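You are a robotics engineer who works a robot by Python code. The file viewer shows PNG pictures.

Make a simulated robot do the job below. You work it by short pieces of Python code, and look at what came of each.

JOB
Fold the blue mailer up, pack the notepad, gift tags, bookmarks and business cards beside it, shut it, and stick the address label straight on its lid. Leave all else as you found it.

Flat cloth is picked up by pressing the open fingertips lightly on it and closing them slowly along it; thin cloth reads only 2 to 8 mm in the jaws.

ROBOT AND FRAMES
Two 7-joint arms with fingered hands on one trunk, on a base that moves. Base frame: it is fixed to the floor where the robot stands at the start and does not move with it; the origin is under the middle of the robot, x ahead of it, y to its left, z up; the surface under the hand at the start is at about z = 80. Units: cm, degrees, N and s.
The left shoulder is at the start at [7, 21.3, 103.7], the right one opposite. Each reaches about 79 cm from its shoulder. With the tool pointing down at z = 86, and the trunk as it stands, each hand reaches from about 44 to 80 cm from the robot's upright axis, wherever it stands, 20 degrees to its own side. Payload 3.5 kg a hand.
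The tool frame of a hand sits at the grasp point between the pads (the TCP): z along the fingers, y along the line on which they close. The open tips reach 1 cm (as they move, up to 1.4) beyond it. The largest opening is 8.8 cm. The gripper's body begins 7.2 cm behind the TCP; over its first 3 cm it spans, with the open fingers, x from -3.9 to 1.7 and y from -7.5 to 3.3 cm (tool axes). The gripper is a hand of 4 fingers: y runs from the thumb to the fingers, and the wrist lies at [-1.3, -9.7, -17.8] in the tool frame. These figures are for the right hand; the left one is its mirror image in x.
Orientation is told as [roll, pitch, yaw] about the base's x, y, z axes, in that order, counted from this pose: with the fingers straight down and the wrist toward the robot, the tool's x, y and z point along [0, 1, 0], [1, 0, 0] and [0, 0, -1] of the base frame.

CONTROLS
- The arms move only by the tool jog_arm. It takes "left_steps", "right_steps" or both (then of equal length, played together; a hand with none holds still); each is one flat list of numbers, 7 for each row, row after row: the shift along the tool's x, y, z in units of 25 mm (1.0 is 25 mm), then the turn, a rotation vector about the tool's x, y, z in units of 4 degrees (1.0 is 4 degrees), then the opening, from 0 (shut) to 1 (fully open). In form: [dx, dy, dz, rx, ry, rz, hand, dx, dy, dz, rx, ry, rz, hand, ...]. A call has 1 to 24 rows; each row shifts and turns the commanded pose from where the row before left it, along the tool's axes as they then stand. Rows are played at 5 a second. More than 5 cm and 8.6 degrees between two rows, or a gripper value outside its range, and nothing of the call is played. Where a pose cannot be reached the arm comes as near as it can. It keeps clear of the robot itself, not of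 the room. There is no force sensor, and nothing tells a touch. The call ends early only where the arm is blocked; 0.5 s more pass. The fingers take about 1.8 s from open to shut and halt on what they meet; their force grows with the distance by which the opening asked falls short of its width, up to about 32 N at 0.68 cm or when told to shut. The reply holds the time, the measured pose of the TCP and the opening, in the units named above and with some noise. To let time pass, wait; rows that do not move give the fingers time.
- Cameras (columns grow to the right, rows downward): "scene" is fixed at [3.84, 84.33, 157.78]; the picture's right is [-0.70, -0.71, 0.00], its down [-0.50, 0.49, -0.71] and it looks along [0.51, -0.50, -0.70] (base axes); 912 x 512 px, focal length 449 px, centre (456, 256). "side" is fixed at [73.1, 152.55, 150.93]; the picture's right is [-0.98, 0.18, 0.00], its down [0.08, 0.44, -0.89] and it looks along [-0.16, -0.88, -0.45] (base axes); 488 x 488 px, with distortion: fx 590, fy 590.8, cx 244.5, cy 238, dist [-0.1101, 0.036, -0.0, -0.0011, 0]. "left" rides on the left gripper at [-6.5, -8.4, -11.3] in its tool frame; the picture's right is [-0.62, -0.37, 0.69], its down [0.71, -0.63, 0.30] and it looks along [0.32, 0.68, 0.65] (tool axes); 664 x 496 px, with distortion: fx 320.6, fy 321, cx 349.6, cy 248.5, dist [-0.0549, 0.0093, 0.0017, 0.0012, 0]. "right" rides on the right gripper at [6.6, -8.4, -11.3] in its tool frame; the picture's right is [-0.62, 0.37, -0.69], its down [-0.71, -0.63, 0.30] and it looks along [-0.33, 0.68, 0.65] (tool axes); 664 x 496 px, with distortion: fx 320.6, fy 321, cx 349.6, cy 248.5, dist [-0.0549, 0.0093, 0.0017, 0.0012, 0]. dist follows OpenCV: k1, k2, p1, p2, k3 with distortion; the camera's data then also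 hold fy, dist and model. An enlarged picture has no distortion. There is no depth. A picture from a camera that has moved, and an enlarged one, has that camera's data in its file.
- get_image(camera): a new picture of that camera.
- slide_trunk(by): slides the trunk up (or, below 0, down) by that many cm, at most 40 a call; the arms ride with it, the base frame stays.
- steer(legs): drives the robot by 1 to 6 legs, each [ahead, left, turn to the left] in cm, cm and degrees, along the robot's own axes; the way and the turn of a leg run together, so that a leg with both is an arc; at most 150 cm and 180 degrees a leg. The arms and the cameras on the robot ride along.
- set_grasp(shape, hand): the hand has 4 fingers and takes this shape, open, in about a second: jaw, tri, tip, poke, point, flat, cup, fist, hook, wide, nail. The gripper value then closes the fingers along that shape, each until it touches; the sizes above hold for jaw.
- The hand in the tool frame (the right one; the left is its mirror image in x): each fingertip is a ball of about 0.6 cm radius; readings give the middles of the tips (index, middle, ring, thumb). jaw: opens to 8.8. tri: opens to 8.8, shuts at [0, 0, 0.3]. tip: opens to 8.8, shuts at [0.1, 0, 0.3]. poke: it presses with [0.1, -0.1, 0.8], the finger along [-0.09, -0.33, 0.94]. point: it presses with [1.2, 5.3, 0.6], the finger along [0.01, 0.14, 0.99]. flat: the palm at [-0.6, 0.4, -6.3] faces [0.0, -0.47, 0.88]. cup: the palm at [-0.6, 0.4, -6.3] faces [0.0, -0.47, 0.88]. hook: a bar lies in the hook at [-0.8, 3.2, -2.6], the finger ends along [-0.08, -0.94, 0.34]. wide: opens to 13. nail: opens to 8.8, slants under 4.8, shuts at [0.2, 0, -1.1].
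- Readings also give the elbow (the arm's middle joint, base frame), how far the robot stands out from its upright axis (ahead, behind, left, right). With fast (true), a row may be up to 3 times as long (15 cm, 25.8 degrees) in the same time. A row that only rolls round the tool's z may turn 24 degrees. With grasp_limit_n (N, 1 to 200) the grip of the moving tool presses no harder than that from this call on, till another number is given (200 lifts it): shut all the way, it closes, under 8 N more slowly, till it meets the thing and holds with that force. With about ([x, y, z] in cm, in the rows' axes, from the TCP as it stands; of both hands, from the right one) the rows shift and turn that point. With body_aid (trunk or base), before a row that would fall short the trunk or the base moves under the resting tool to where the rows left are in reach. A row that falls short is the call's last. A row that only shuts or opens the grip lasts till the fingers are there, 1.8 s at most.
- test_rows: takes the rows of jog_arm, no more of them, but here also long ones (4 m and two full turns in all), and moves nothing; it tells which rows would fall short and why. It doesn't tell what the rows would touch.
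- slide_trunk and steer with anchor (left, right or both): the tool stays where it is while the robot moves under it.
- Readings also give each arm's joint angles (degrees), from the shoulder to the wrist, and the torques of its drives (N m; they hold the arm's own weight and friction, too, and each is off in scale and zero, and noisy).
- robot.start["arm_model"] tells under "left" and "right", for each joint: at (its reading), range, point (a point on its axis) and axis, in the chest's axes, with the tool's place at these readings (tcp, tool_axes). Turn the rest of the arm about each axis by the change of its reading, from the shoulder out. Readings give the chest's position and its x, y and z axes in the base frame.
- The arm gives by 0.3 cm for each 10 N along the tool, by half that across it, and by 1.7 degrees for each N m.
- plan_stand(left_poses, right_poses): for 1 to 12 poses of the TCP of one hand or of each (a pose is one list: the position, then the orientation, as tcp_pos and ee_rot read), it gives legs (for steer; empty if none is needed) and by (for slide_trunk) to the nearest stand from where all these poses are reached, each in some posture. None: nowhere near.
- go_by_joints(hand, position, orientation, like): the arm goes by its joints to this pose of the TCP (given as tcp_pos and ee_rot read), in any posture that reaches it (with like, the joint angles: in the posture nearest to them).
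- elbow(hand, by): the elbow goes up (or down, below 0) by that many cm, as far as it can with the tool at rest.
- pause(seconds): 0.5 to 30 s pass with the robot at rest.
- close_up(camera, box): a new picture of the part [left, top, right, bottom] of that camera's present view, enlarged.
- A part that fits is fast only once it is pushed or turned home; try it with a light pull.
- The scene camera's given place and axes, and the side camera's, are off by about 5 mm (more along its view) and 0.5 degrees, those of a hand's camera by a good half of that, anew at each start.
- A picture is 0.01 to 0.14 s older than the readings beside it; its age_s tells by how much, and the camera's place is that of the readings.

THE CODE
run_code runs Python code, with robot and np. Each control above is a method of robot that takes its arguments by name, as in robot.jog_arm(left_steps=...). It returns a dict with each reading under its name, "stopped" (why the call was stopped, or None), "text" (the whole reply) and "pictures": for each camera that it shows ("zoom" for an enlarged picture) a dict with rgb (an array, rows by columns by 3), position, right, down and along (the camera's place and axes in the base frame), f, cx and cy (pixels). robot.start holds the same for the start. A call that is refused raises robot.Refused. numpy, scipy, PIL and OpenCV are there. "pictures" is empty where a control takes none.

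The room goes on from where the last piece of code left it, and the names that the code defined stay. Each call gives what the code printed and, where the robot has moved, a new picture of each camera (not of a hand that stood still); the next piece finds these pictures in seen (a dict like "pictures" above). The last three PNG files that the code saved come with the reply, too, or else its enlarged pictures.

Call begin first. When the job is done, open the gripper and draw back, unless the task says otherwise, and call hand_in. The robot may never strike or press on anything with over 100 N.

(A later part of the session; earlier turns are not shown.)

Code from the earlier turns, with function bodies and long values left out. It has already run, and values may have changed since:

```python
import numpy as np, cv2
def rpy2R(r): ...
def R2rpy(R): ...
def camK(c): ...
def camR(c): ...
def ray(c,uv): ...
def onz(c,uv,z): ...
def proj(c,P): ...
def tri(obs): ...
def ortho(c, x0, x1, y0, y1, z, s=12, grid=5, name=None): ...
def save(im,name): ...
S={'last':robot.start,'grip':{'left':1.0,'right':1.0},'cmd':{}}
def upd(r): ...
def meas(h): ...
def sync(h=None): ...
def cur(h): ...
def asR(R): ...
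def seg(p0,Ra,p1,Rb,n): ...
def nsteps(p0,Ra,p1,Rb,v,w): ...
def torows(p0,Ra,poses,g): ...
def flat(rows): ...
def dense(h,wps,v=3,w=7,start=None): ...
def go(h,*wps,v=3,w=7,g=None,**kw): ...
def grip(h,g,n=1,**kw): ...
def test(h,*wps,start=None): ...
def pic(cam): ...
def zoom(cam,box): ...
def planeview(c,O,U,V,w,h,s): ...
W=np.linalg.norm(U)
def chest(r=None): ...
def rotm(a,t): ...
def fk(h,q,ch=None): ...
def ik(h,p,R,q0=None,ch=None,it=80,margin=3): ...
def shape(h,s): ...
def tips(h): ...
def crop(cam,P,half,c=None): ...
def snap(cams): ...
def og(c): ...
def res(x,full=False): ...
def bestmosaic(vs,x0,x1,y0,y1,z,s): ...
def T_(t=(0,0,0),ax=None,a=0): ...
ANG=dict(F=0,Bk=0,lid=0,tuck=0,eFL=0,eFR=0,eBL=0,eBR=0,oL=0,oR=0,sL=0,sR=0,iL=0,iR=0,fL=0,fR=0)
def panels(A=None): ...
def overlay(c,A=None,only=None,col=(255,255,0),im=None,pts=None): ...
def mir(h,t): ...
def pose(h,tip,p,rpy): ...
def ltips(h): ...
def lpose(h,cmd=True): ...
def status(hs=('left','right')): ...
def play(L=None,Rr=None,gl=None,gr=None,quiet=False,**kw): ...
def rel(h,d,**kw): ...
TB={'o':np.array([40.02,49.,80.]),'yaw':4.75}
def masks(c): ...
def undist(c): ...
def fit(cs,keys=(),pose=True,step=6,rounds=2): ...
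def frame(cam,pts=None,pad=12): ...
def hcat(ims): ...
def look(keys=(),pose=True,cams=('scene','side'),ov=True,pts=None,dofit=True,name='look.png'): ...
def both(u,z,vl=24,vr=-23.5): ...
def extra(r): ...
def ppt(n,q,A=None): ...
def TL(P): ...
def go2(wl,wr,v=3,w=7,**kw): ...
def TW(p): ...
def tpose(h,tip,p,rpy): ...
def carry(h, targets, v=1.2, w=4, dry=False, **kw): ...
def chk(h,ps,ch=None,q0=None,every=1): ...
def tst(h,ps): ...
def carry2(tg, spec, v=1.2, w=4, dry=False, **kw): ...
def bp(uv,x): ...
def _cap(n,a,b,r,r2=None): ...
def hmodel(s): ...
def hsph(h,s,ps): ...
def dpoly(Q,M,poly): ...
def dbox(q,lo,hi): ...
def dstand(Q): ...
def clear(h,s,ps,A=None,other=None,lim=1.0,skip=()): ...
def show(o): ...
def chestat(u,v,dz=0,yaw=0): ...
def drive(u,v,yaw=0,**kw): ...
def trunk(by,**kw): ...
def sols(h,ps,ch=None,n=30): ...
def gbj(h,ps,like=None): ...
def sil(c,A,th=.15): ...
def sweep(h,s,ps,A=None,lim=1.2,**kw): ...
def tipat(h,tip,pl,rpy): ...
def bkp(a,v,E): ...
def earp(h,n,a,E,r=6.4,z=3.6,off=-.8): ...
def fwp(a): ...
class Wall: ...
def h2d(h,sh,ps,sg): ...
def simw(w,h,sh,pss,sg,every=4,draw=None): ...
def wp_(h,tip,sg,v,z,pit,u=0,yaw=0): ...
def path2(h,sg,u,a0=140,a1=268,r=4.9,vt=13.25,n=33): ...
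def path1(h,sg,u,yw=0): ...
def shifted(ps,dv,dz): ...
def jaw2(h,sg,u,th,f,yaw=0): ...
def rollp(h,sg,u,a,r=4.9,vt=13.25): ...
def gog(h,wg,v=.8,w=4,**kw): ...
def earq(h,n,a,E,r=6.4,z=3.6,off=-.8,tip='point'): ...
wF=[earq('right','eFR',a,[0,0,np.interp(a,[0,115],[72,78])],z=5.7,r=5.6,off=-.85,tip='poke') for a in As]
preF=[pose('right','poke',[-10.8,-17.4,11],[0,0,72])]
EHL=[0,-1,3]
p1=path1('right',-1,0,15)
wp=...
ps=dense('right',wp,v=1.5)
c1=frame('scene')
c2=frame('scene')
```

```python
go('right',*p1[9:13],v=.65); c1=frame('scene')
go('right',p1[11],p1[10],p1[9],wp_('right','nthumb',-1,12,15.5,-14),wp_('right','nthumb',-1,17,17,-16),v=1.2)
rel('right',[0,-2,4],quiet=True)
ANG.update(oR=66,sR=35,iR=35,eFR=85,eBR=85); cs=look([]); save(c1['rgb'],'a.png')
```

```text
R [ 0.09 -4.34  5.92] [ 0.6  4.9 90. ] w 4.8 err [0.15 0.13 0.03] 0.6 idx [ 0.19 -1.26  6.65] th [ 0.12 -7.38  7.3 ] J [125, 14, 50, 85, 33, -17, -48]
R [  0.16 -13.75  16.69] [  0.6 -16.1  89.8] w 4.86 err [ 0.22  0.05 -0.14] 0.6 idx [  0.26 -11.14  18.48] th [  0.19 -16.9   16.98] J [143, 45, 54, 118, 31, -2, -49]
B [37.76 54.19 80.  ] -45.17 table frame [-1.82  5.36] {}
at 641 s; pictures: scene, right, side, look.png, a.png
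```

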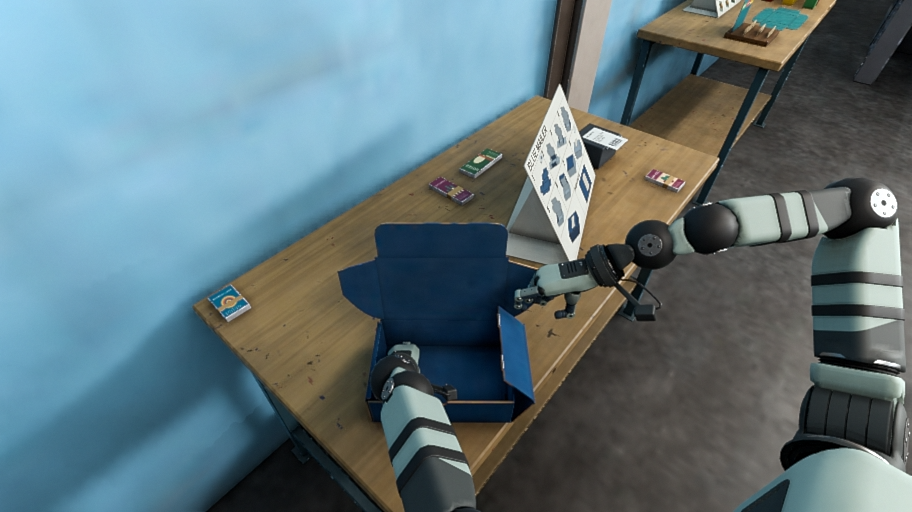

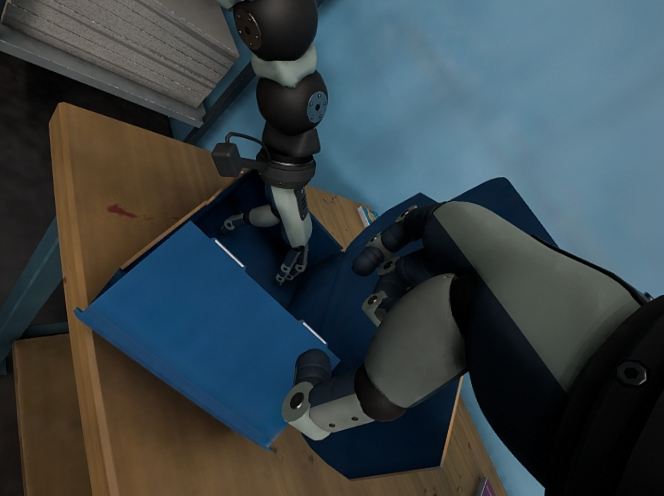

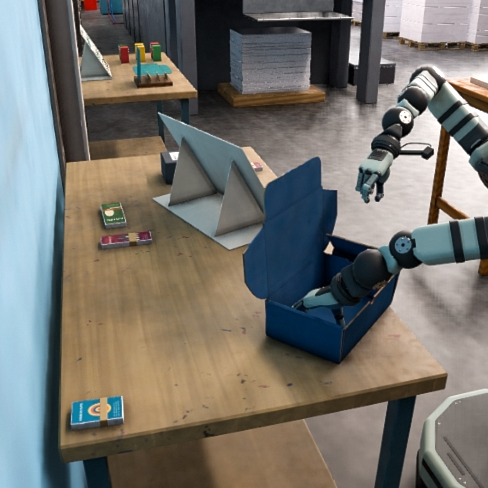

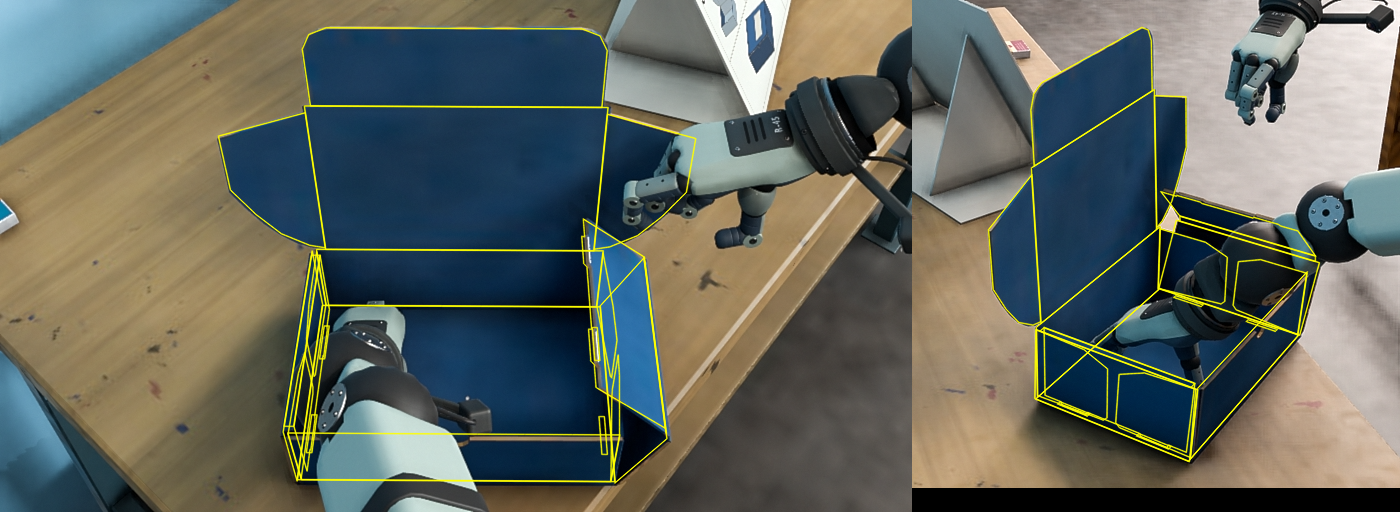

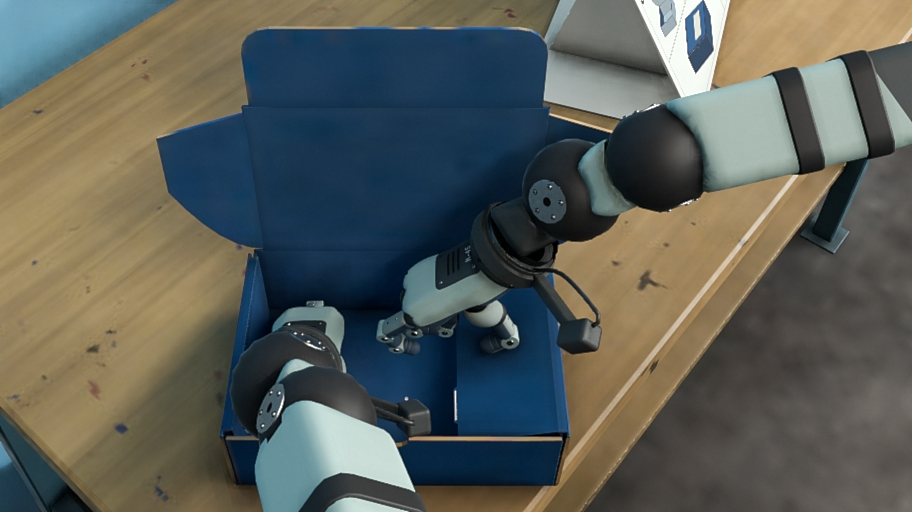

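```python
B['o']=np.array([37.64,54.3,80]); B['yaw']=-45.3
shape('right','jaw')
app=[jaw2('right',-1,-.5,*k) for k in [((20,13),(12.6,19.7)),((18.5,8.5),(12,16)),((17.3,6.2),(11,14)),((15.5,6.3),(9.5,13)),((13.8,6.5),(8.2,11.9))]]
sweep('right',1.0,dense('right',[a[0] for a in app[:3]],v=1),lim=2); chk('right',[a[0] for a in app]); tst('right',[a[0] for a in app]+[rollp('right',-1,-.5,a)[0] for a in (150,180,210,240,270)])
gog('right',app[:3],v=1.5,w=6); gog('right',app[3:]+[rollp('right',-1,-.5,a) for a in (150,160,170,180)]); c1=frame('scene')
gog('right',[rollp('right',-1,-.5,a) for a in (190,200,210,220,230)])
c2=frame('scene'); save(hcat([c1['rgb'],c2['rgb']]),'a.png')
```

```text
right clear: midT/iR:0.4 idxT/iR:0.5 ringT/iR:0.7 thT/oR:1.2 thT/sR:1.2 th3/oR:1.4 th3/sR:1.4 thT/iR:1.7 th3/iR:1.7
right worst 0.01 min [ 108.   55.   46.  126.  -31.   21. -103.] max [133.  68.  49. 136.   5.  26. -75.]
right every row is in reach
R [ -0.43 -14.27  10.06] [  1.  -51.6  88.9] w 8.32 err [ 0.07  0.08 -0.18] 0.7 idx [ -0.85 -11.06  13.81] th [ -0.5  -17.36   6.08] J [108, 63, 45, 132, -31, 23, -103]
R [ -0.18 -10.11   7.83] [  0.6 -24.4  89.5] w 7.49 err [0.32 0.08 0.02] 0.6 idx [-0.66 -6.39  9.01] th [ -0.07 -13.26   6.1 ] J [125, 44, 50, 120, 12, 18, -61]
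R [ -0.37 -10.62   5.26] [ 0.6 -1.2 89.6] w 5.69 err [0.13 0.04 0.07] 0.8 idx [-0.83 -6.84  4.9 ] th [ -0.39 -13.49   4.76] J [129, 29, 50, 107, 30, -3, -48]
at 652 s; pictures: scene, right, side, a.png
```

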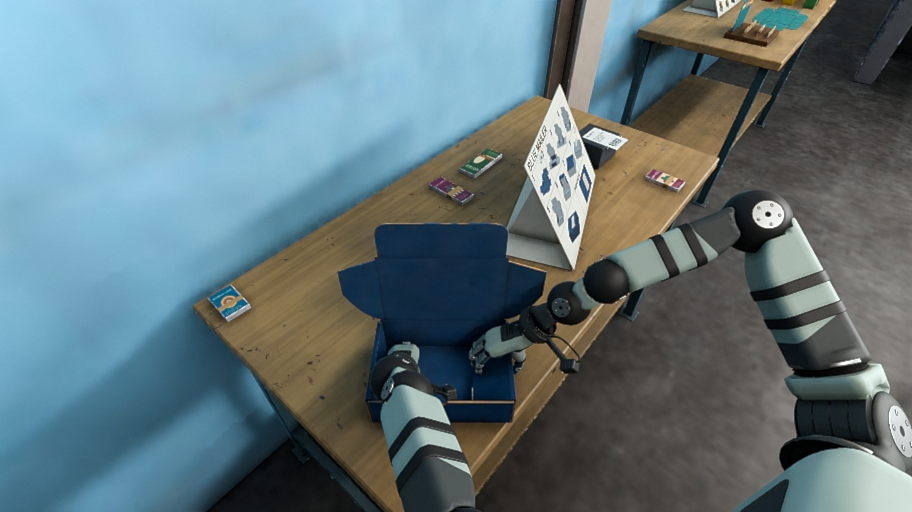

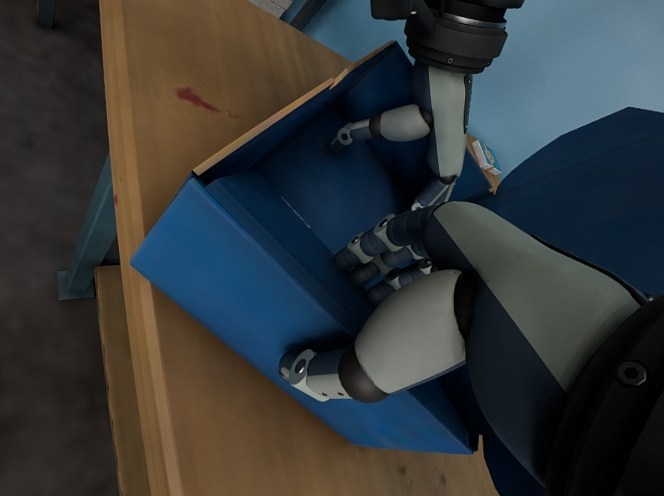

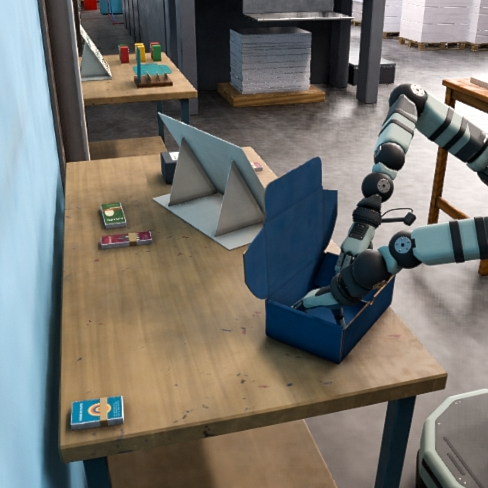

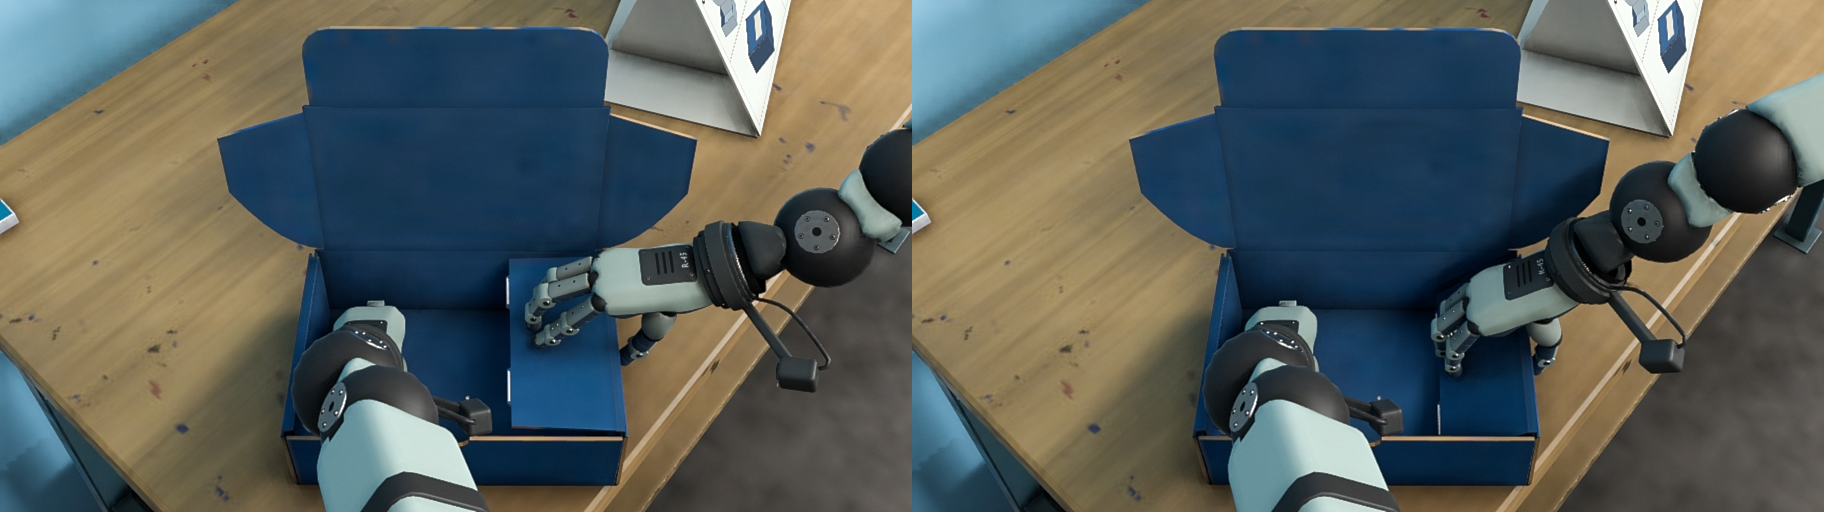

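```python
print(S['grip']['right'])
grip('right',.40,n=3,grasp_limit_n=200); print(S['last']['right_fingertips'])
for aa in ((238,246),(252,258),(264,),(270,)):
    gog('right',[rollp('right',-1,-.5,a,vt=13.35) for a in aa],v=.5); print(S['grip']['right'],S['last']['right_joint torques'])
grip('right',.06,n=3); print(S['last']['right_fingertips'],S['last']['right_joint torques'])
z=crop('scene',W([0,-9,3]),45)
```

```text
0.4395675675743264
R [ -0.32 -10.66   5.14] [ 0.6 -1.1 89.8] w 3.56 err [ 0.18  0.01 -0.05] 0.7 idx [-0.75 -8.39  4.88] th [ -0.29 -13.04   4.8 ] J [129, 29, 50, 107, 30, -3, -48]
[[0.44, 2.26, 0.31], [-0.9, 2.4, 0.29], [-2.29, 2.21, 0.0], [-0.04, -2.39, 0.29]]
R [ -0.31 -11.46   4.54] [ 0.4  3.5 89.9] w 2.55 err [ 0.19 -0.25  0.09] 0.4 idx [-0.74 -9.88  4.27] th [ -0.43 -12.74   4.46] J [129, 27, 49, 105, 33, -7, -48]
0.33251873179233077 [11.13, -2.34, 5.25, -3.84, -1.62, 1.34, 0.13]
R [ -0.47 -11.38   4.05] [ 0.4  4.4 89.9] w 2.33 err [0.03 0.28 0.05] 0.6 idx [-0.94 -9.69  3.61] th [ -0.49 -12.72   4.  ] J [129, 26, 49, 105, 33, -8, -48]
0.22691423900399268 [12.13, -0.38, 3.7, -2.27, -0.23, 0.36, 0.15]
R [ -0.38 -11.6    4.07] [ 0.3  4.  90.3] w 1.9 err [0.12 0.31 0.26] 0.6 idx [ -0.81 -10.03   3.64] th [ -0.39 -12.94   4.01] J [129, 27, 49, 106, 33, -7, -48]
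0.16965328127075205 [10.15, -0.83, 2.33, -1.21, 0.7, -0.59, 0.16]
R [ -0.28 -11.79   4.15] [ 0.1  1.9 89.7] w 1.72 err [0.22 0.38 0.5 ] 0.7 idx [ -0.82 -10.32   3.85] th [ -0.41 -12.78   4.09] J [129, 29, 48, 108, 32, -4, -48]
0.11021510340405809 [9.4, -1.16, 2.11, -0.98, 0.69, -0.38, 0.17]
R [ -0.32 -12.07   3.91] [ 0.3  2.5 89.5] w 1.3 err [0.18 0.1  0.26] 0.6 idx [ -0.88 -11.04   3.65] th [ -0.48 -12.65   3.99] J [129, 28, 48, 108, 32, -4, -48]
[[0.57, 1.03, 0.22], [-0.84, 1.16, 0.11], [-2.27, 1.12, -0.06], [0.16, -0.59, -0.05]] [10.73, -2.26, 4.15, -2.08, -0.45, 0.09, 0.15]
at 660 s; pictures: scene, right, side, 672_zoom.png
```

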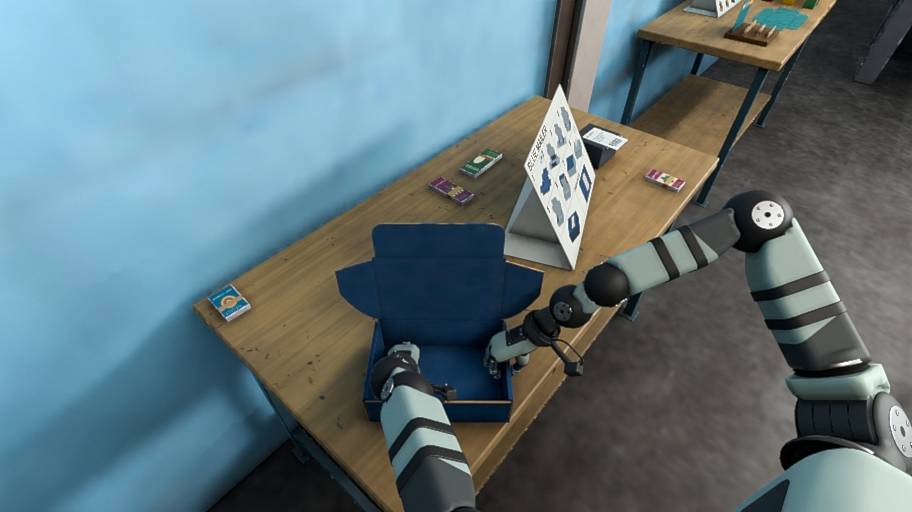

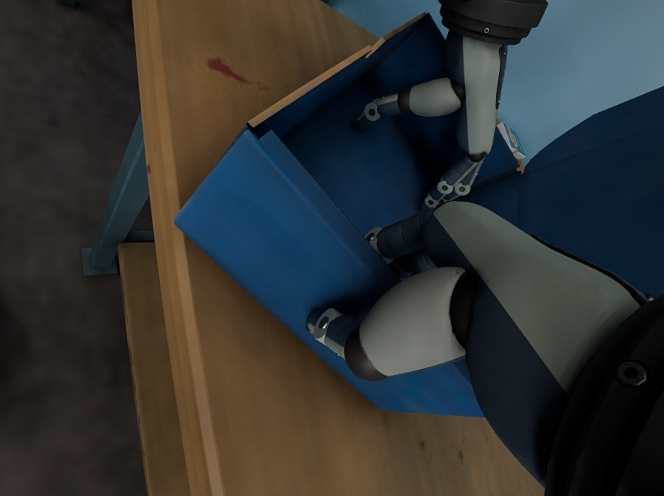

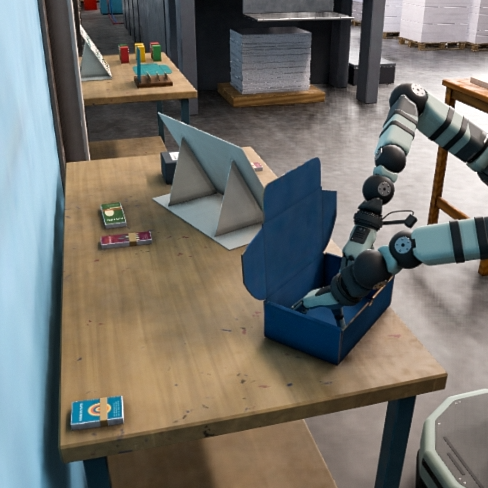

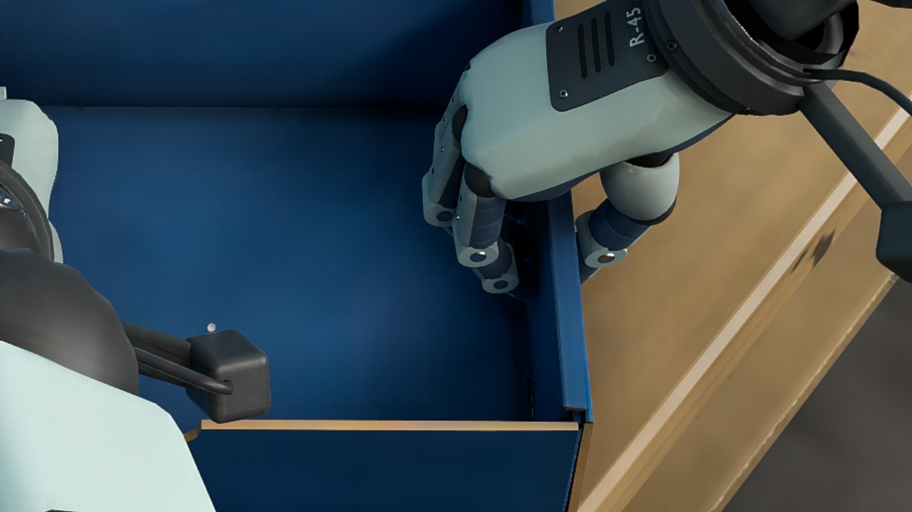

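```python
grip('right',0,n=3); rel('right',[0,0,-.2])
grip('right',.3,n=3,quiet=True); rel('right',[0,0,4],v=1.5,quiet=True); rel('right',[0,0,5],quiet=True)
go('right',pose('right','tcp',[-2,-26,18],[0,0,70]),quiet=True)
rel('left',[0,0,2],quiet=True); go('left',pose('left','tcp',[-1,5,11],[0,0,0]),pose('left','tcp',[-3,0,12],[0,0,-5]),quiet=True)
ANG.update(oR=90,sR=90,iR=90,eFR=90,eBR=90)
cl=pic('left'); z=crop('left',W([0,-11.5,1]),110,cl)
go('left',pose('left','tcp',[-6,24,18],[0,0,20]),quiet=True)
cs=look(['lid'],ov=True); save(hcat([np.clip(z['rgb']*1.6,0,255).astype(np.uint8),np.clip(cs[0]['rgb']*1.3,0,255).astype(np.uint8)]),'a.png')
```

```text
R [ -0.33 -12.04   3.91] [ 0.1  2.5 89.8] w 1.29 err [0.17 0.12 0.26] 0.2 idx [ -0.89 -11.02   3.65] th [ -0.49 -12.63   3.99] J [129, 28, 48, 108, 32, -4, -48]
R [ -0.33 -12.02   3.88] [ 0.2  2.4 89.7] w 1.25 err [0.17 0.15 0.43] 0.4 idx [ -0.9  -11.     3.62] th [ -0.5  -12.63   3.87] J [129, 28, 48, 108, 32, -4, -48]
NOTE: left hand out of reach, approached as far as the arm can: row 8 (row 8: the arm is stretched; short by 2.8 cm and 3.0 degrees)
STOPPED None
L [-4.81 18.61 16.94] [-0.1  0.  14.3] w 8.3 err [ 1.19 -5.39 -1.06] 5.7 idx [ 0.03 19.32 16.75] th [-9.67 17.36 16.85] J [110, 3, 22, 14, 1, -66, -38]
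Traceback (most recent call last):
  File "code83", line 8, in <module>
    go('left',pose('left','tcp',[-6,24,18],[0,0,20]),quiet=True)
    ~~^^^^^^^^^^^^^^^^^^^^^^^^^^^^^^^^^^^^^^^^^^^^^^^^^^^^^^^^^^
RuntimeError: move ended early
at 674 s; pictures: scene, right, left, side, 683_zoom.png
```

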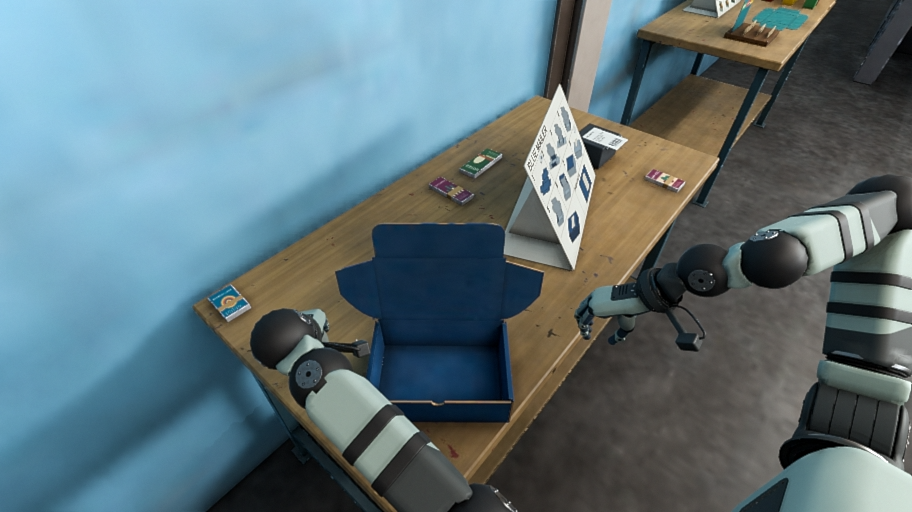

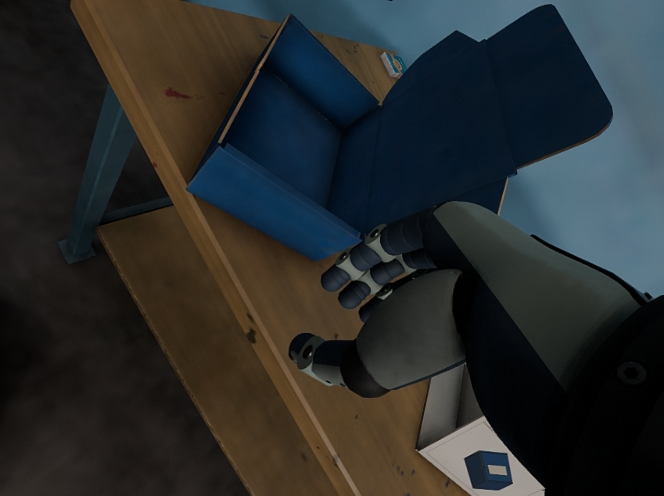

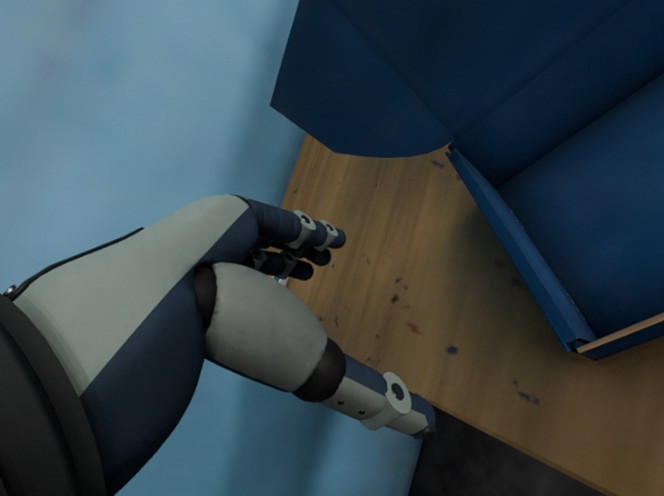

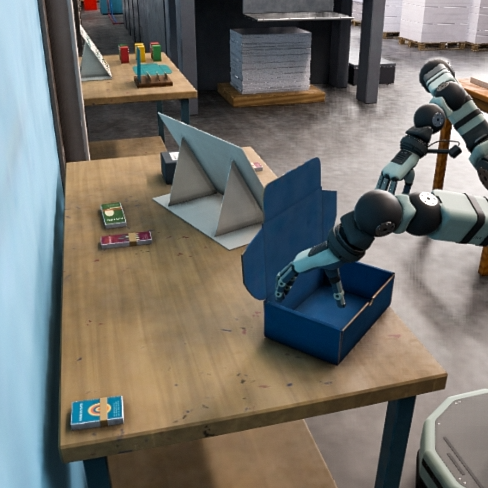

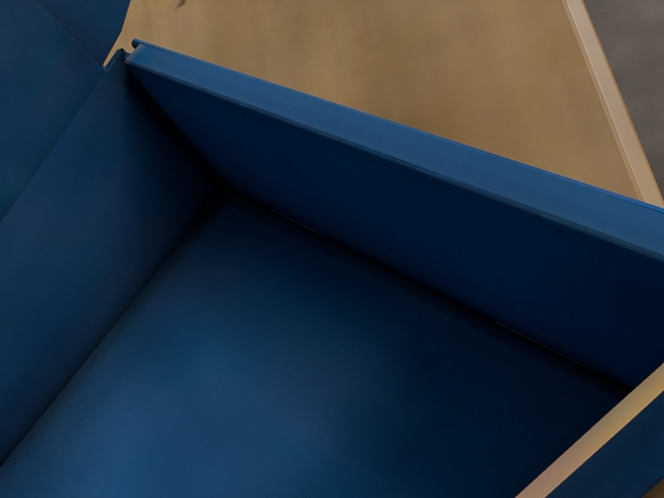

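```python
go('left',tpose('left','tcp',[-14,34,20],[0,0,0]),quiet=True)
cs=look(['lid'],ov=False)
z=zoom('scene',[355,310,525,430]); save(np.clip(z['rgb']*1.7,0,255).astype(np.uint8),'a.png')
Bsave=dict(B); B.update({'o':TB['o'].copy(),'yaw':TB['yaw']})
Z={}
for n,P in dict(cards=[46.5,22.5,1],book=[35,-41,1],note=[39,-58,1],tags=[-7,-86,1]).items():
    Z[n]=[crop('scene',TW(P),22),crop('side',TW(P),32)]
B.update(Bsave)
save(np.vstack([hcat([cv2.resize(Z[n][0]['rgb'],(456,256)) for n in Z]),hcat([np.pad(cv2.resize(Z[n][1]['rgb'],(400,400)),((0,0),(0,56),(0,0))) for n in Z])]),'b.png')
```

```text
B [38.   54.55 80.  ] -45.1 table frame [-1.55  5.7 ] {'lid': -2.7}
at 677 s; pictures: scene, left, side, look.png, a.png, b.png
```

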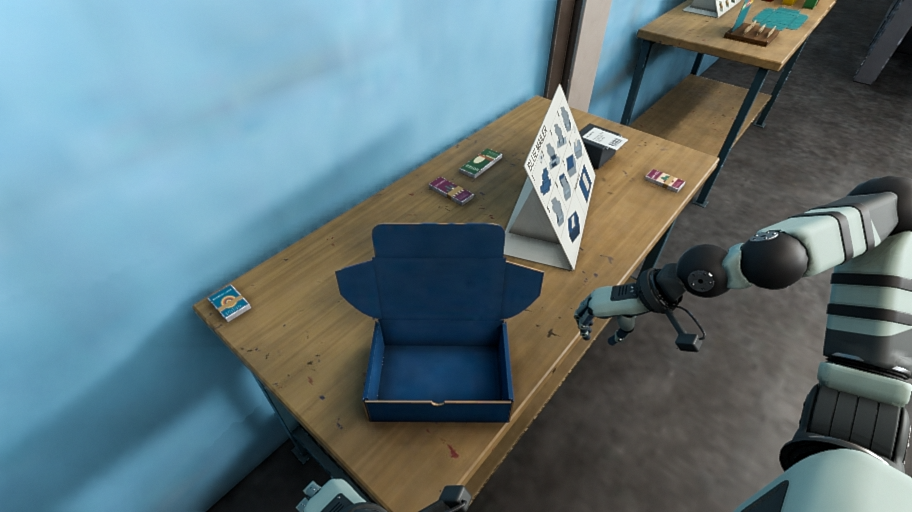

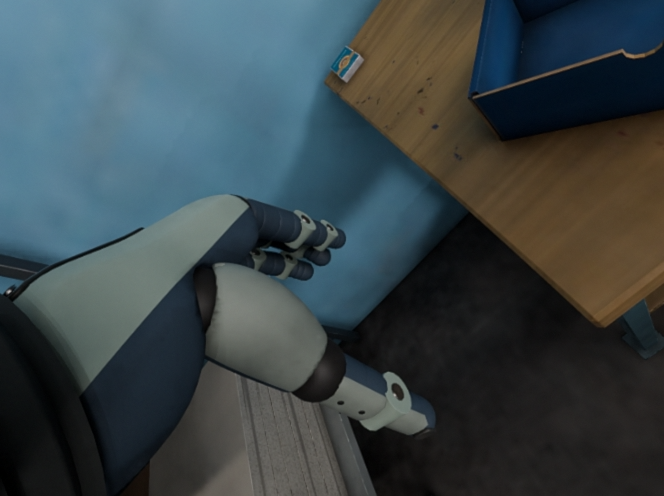

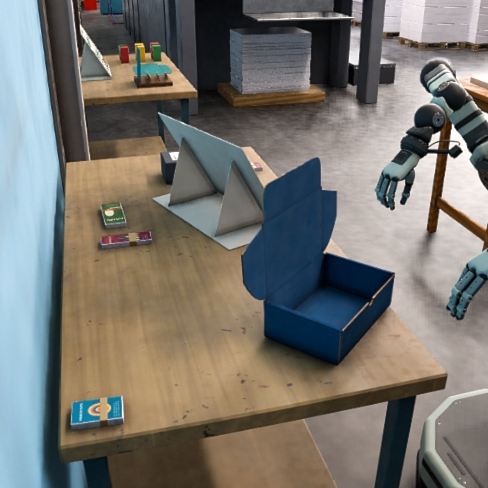

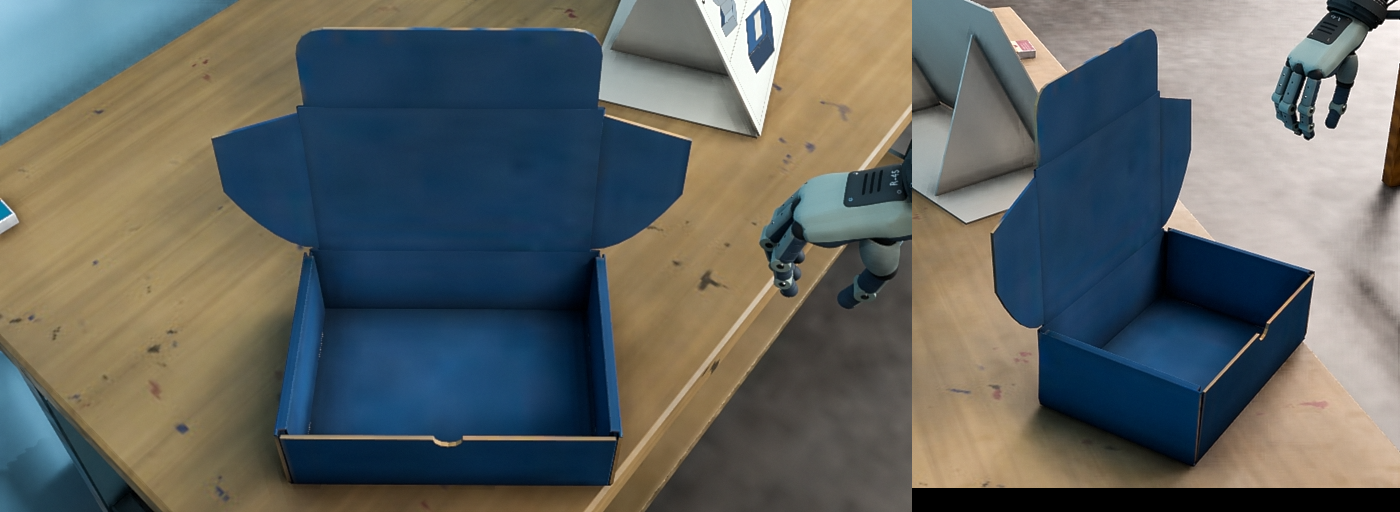

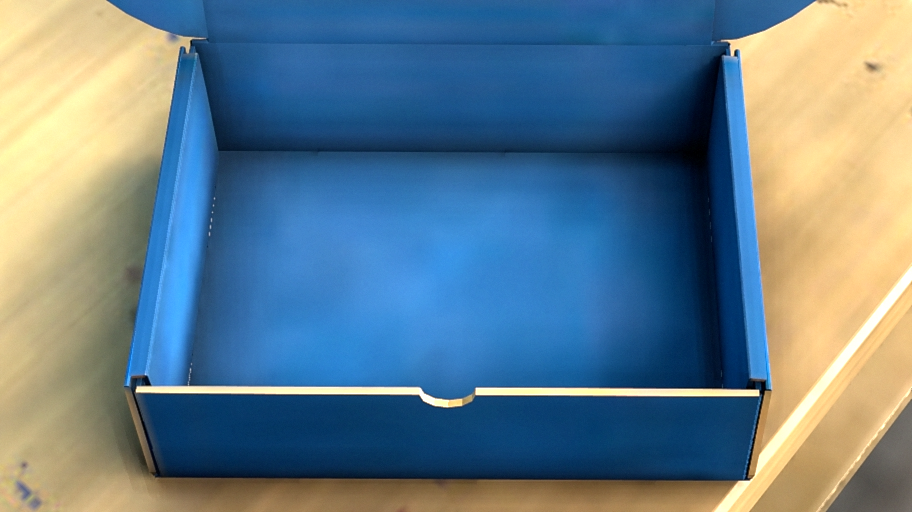

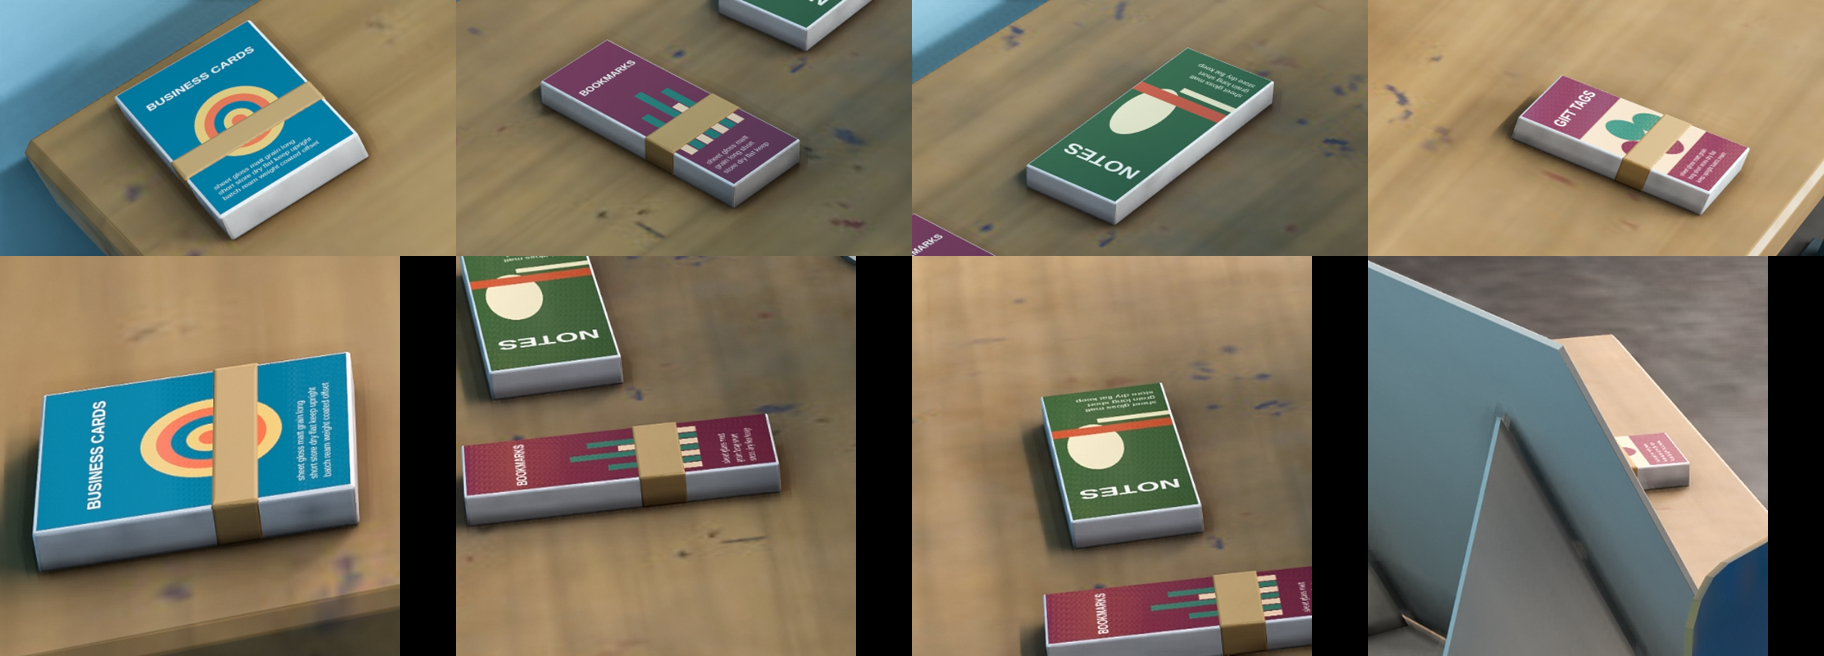

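```python
import time
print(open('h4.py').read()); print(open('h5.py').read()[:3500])
import inspect
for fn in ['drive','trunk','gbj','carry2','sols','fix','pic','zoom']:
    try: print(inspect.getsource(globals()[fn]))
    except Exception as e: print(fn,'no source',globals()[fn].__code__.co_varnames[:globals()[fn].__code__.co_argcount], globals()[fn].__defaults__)
c1=pic('scene'); c2=pic('side'); save(c1['rgb'],'a.png'); save(c2['rgb'],'b.png'); save(hcat([pic('left')['rgb'],pic('right')['rgb']]),'c.png')
```

```text
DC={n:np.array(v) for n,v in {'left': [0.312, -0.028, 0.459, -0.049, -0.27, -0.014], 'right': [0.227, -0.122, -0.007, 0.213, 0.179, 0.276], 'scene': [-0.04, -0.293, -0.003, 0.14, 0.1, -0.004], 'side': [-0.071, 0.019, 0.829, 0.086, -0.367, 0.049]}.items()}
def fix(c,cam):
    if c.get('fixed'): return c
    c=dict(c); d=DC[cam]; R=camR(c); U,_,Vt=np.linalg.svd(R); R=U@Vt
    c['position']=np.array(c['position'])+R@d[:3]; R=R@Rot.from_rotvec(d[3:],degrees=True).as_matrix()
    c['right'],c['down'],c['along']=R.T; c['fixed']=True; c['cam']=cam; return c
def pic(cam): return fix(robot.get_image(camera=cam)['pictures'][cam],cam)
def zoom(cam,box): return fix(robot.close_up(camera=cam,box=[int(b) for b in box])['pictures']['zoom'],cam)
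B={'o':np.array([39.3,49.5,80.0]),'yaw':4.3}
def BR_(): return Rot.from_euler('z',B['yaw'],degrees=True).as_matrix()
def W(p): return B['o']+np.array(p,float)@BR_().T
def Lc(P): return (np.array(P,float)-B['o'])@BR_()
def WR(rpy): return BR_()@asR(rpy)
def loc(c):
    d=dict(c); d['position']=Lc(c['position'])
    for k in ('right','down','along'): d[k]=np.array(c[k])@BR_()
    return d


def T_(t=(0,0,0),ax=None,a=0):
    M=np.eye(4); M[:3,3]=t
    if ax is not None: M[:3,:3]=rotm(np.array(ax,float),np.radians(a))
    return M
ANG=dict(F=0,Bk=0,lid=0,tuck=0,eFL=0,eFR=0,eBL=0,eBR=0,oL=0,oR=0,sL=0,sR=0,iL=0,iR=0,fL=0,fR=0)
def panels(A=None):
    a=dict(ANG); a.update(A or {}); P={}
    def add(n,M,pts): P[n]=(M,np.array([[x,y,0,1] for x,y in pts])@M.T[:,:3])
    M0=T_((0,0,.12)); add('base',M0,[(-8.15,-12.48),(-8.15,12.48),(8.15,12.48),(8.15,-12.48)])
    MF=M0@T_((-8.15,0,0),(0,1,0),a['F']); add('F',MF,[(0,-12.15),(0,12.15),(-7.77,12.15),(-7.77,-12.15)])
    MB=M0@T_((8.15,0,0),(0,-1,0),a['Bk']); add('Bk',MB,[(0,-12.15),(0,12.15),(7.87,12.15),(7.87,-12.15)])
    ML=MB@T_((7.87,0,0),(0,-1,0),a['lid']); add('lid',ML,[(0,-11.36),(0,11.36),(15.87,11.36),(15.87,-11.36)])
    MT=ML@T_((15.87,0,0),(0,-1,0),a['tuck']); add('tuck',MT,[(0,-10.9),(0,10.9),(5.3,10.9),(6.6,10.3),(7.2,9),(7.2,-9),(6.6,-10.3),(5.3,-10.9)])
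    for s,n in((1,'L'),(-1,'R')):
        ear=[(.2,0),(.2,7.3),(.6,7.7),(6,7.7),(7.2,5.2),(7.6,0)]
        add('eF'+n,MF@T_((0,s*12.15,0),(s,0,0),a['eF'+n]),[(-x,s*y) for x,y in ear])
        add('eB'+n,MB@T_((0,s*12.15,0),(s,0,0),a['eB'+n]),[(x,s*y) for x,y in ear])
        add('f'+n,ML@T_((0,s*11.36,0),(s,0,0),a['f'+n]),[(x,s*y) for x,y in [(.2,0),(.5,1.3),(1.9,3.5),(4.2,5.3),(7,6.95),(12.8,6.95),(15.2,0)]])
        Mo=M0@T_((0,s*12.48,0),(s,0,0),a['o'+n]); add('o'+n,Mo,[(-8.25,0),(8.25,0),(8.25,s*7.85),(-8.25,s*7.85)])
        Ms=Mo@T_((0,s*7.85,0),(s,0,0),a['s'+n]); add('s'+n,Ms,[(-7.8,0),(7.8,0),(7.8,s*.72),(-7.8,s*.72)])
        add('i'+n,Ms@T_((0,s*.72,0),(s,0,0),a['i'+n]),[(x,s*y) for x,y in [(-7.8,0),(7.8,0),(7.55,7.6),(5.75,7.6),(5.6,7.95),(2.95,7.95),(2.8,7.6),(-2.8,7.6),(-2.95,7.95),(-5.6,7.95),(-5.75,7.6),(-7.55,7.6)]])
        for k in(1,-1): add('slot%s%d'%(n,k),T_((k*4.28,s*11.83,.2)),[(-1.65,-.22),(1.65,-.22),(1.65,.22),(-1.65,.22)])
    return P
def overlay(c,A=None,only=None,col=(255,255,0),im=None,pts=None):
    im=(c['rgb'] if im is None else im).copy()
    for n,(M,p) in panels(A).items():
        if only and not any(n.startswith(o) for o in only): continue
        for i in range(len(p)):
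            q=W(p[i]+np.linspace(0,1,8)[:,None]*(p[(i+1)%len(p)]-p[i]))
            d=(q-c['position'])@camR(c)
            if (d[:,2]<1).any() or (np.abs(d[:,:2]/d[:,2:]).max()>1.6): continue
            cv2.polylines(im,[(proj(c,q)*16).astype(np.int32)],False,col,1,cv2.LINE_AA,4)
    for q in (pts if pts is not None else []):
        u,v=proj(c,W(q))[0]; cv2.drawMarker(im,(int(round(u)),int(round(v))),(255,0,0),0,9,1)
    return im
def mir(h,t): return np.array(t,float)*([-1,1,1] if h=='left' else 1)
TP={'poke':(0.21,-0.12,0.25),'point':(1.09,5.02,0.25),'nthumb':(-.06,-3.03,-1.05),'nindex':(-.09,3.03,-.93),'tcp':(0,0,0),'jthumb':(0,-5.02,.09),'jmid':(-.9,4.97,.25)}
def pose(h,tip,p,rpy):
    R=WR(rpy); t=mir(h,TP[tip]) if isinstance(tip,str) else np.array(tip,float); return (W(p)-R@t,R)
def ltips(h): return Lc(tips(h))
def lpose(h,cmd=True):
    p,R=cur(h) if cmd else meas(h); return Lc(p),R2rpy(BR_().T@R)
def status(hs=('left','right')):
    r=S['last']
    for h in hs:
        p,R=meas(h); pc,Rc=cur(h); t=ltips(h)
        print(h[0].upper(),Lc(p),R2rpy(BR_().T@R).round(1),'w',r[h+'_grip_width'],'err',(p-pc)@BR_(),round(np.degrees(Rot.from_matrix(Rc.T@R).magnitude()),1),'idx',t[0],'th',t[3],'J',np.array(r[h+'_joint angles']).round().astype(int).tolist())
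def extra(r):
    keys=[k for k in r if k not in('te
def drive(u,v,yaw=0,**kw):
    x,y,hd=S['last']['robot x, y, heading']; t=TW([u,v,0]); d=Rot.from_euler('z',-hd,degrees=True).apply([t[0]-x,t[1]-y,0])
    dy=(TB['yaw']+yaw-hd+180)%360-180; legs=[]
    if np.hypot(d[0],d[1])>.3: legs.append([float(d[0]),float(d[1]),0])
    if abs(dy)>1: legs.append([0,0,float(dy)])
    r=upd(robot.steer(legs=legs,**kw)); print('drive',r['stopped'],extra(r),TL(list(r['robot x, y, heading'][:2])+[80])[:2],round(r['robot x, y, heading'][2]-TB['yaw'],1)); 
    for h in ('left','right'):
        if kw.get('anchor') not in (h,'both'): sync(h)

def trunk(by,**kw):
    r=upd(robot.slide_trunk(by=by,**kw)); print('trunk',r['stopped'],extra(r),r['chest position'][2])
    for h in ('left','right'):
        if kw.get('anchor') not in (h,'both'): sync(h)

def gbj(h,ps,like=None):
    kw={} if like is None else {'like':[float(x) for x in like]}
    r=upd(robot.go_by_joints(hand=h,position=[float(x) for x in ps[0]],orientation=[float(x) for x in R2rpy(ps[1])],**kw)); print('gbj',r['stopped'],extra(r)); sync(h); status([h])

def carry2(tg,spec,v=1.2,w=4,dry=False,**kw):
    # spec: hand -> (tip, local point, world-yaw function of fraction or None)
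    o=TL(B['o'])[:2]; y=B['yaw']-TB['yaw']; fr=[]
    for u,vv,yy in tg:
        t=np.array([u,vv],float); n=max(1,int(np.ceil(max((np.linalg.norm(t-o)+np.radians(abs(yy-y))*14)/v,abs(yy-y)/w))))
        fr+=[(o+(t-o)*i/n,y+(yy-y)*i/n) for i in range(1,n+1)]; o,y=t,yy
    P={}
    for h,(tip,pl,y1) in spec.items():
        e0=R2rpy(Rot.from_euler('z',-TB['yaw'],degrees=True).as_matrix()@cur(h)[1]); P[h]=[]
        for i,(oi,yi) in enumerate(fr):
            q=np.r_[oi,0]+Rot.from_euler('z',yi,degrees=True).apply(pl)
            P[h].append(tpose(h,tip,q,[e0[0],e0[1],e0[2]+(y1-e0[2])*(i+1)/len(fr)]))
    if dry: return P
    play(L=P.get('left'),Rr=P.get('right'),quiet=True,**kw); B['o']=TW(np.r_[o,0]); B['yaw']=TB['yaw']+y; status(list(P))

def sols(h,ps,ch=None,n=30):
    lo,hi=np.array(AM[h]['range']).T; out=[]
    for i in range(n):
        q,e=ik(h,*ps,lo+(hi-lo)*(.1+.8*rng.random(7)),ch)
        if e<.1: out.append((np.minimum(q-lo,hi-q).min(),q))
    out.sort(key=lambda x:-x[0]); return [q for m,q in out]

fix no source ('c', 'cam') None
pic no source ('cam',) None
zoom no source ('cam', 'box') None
at 677 s; pictures: a.png, b.png, c.png
```

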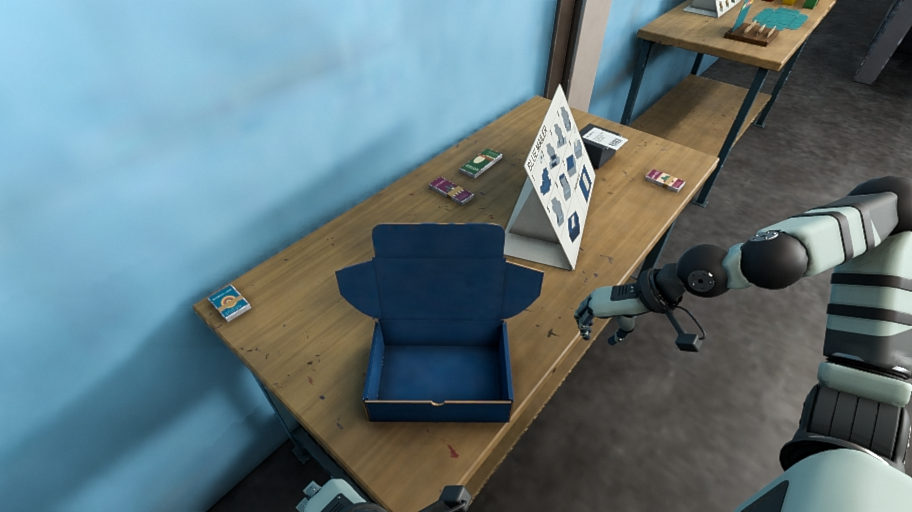

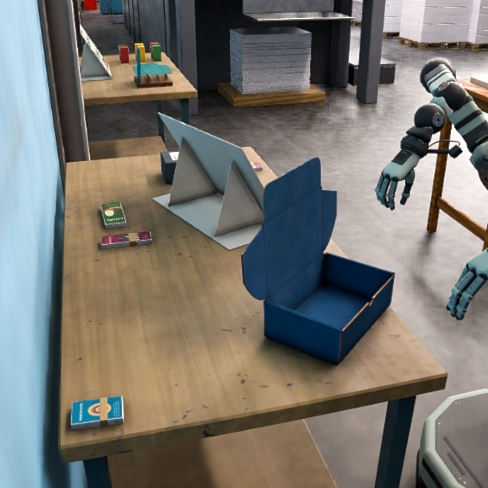

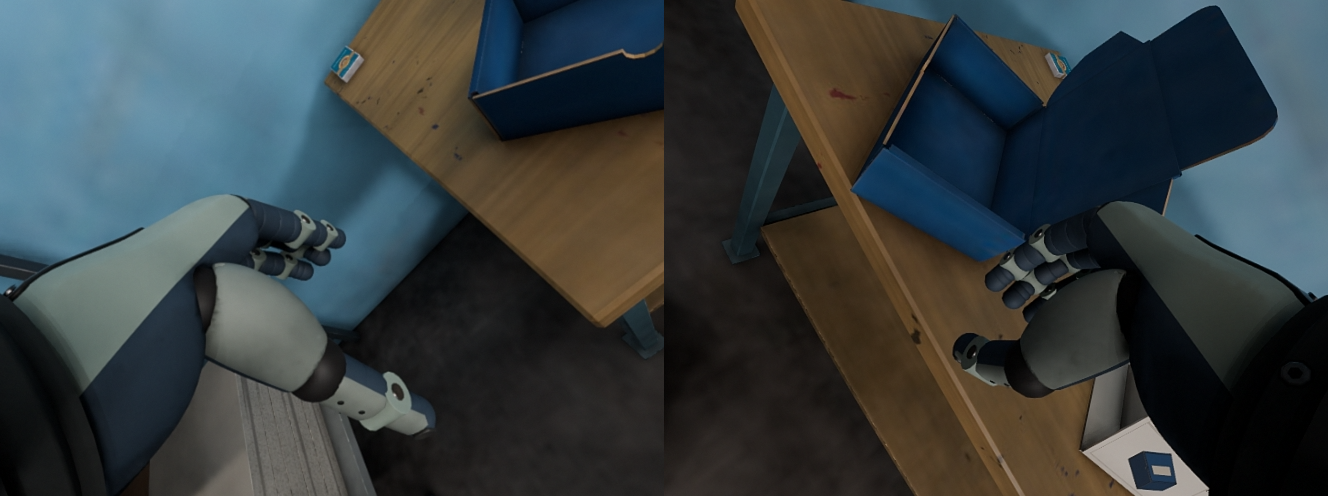

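```python
Pk={'cards':[84,75.3,81],'book':[79,11,81],'note':[83,-5.5,81],'tags':[39,-37,81]}
Z={}
for k,P in Pk.items():
    Z[k]=[crop('scene',P,28 if k!='cards' else 30,c1),crop('side',P,40,c2)]
    print(k,[z['rgb'].shape for z in Z[k]])
save(np.vstack([hcat([z['rgb'] for z in Z[k]]) for k in ('note','book')]),'a.png')
save(np.vstack([hcat([z['rgb'] for z in Z[k]]) for k in ('cards','tags')]),'b.png')
```

```text
cards [(512, 912, 3), (488, 488, 3)]
book [(512, 912, 3), (488, 488, 3)]
note [(512, 912, 3), (488, 488, 3)]
tags [(512, 912, 3), (488, 488, 3)]
at 677 s; pictures: a.png, b.png
```

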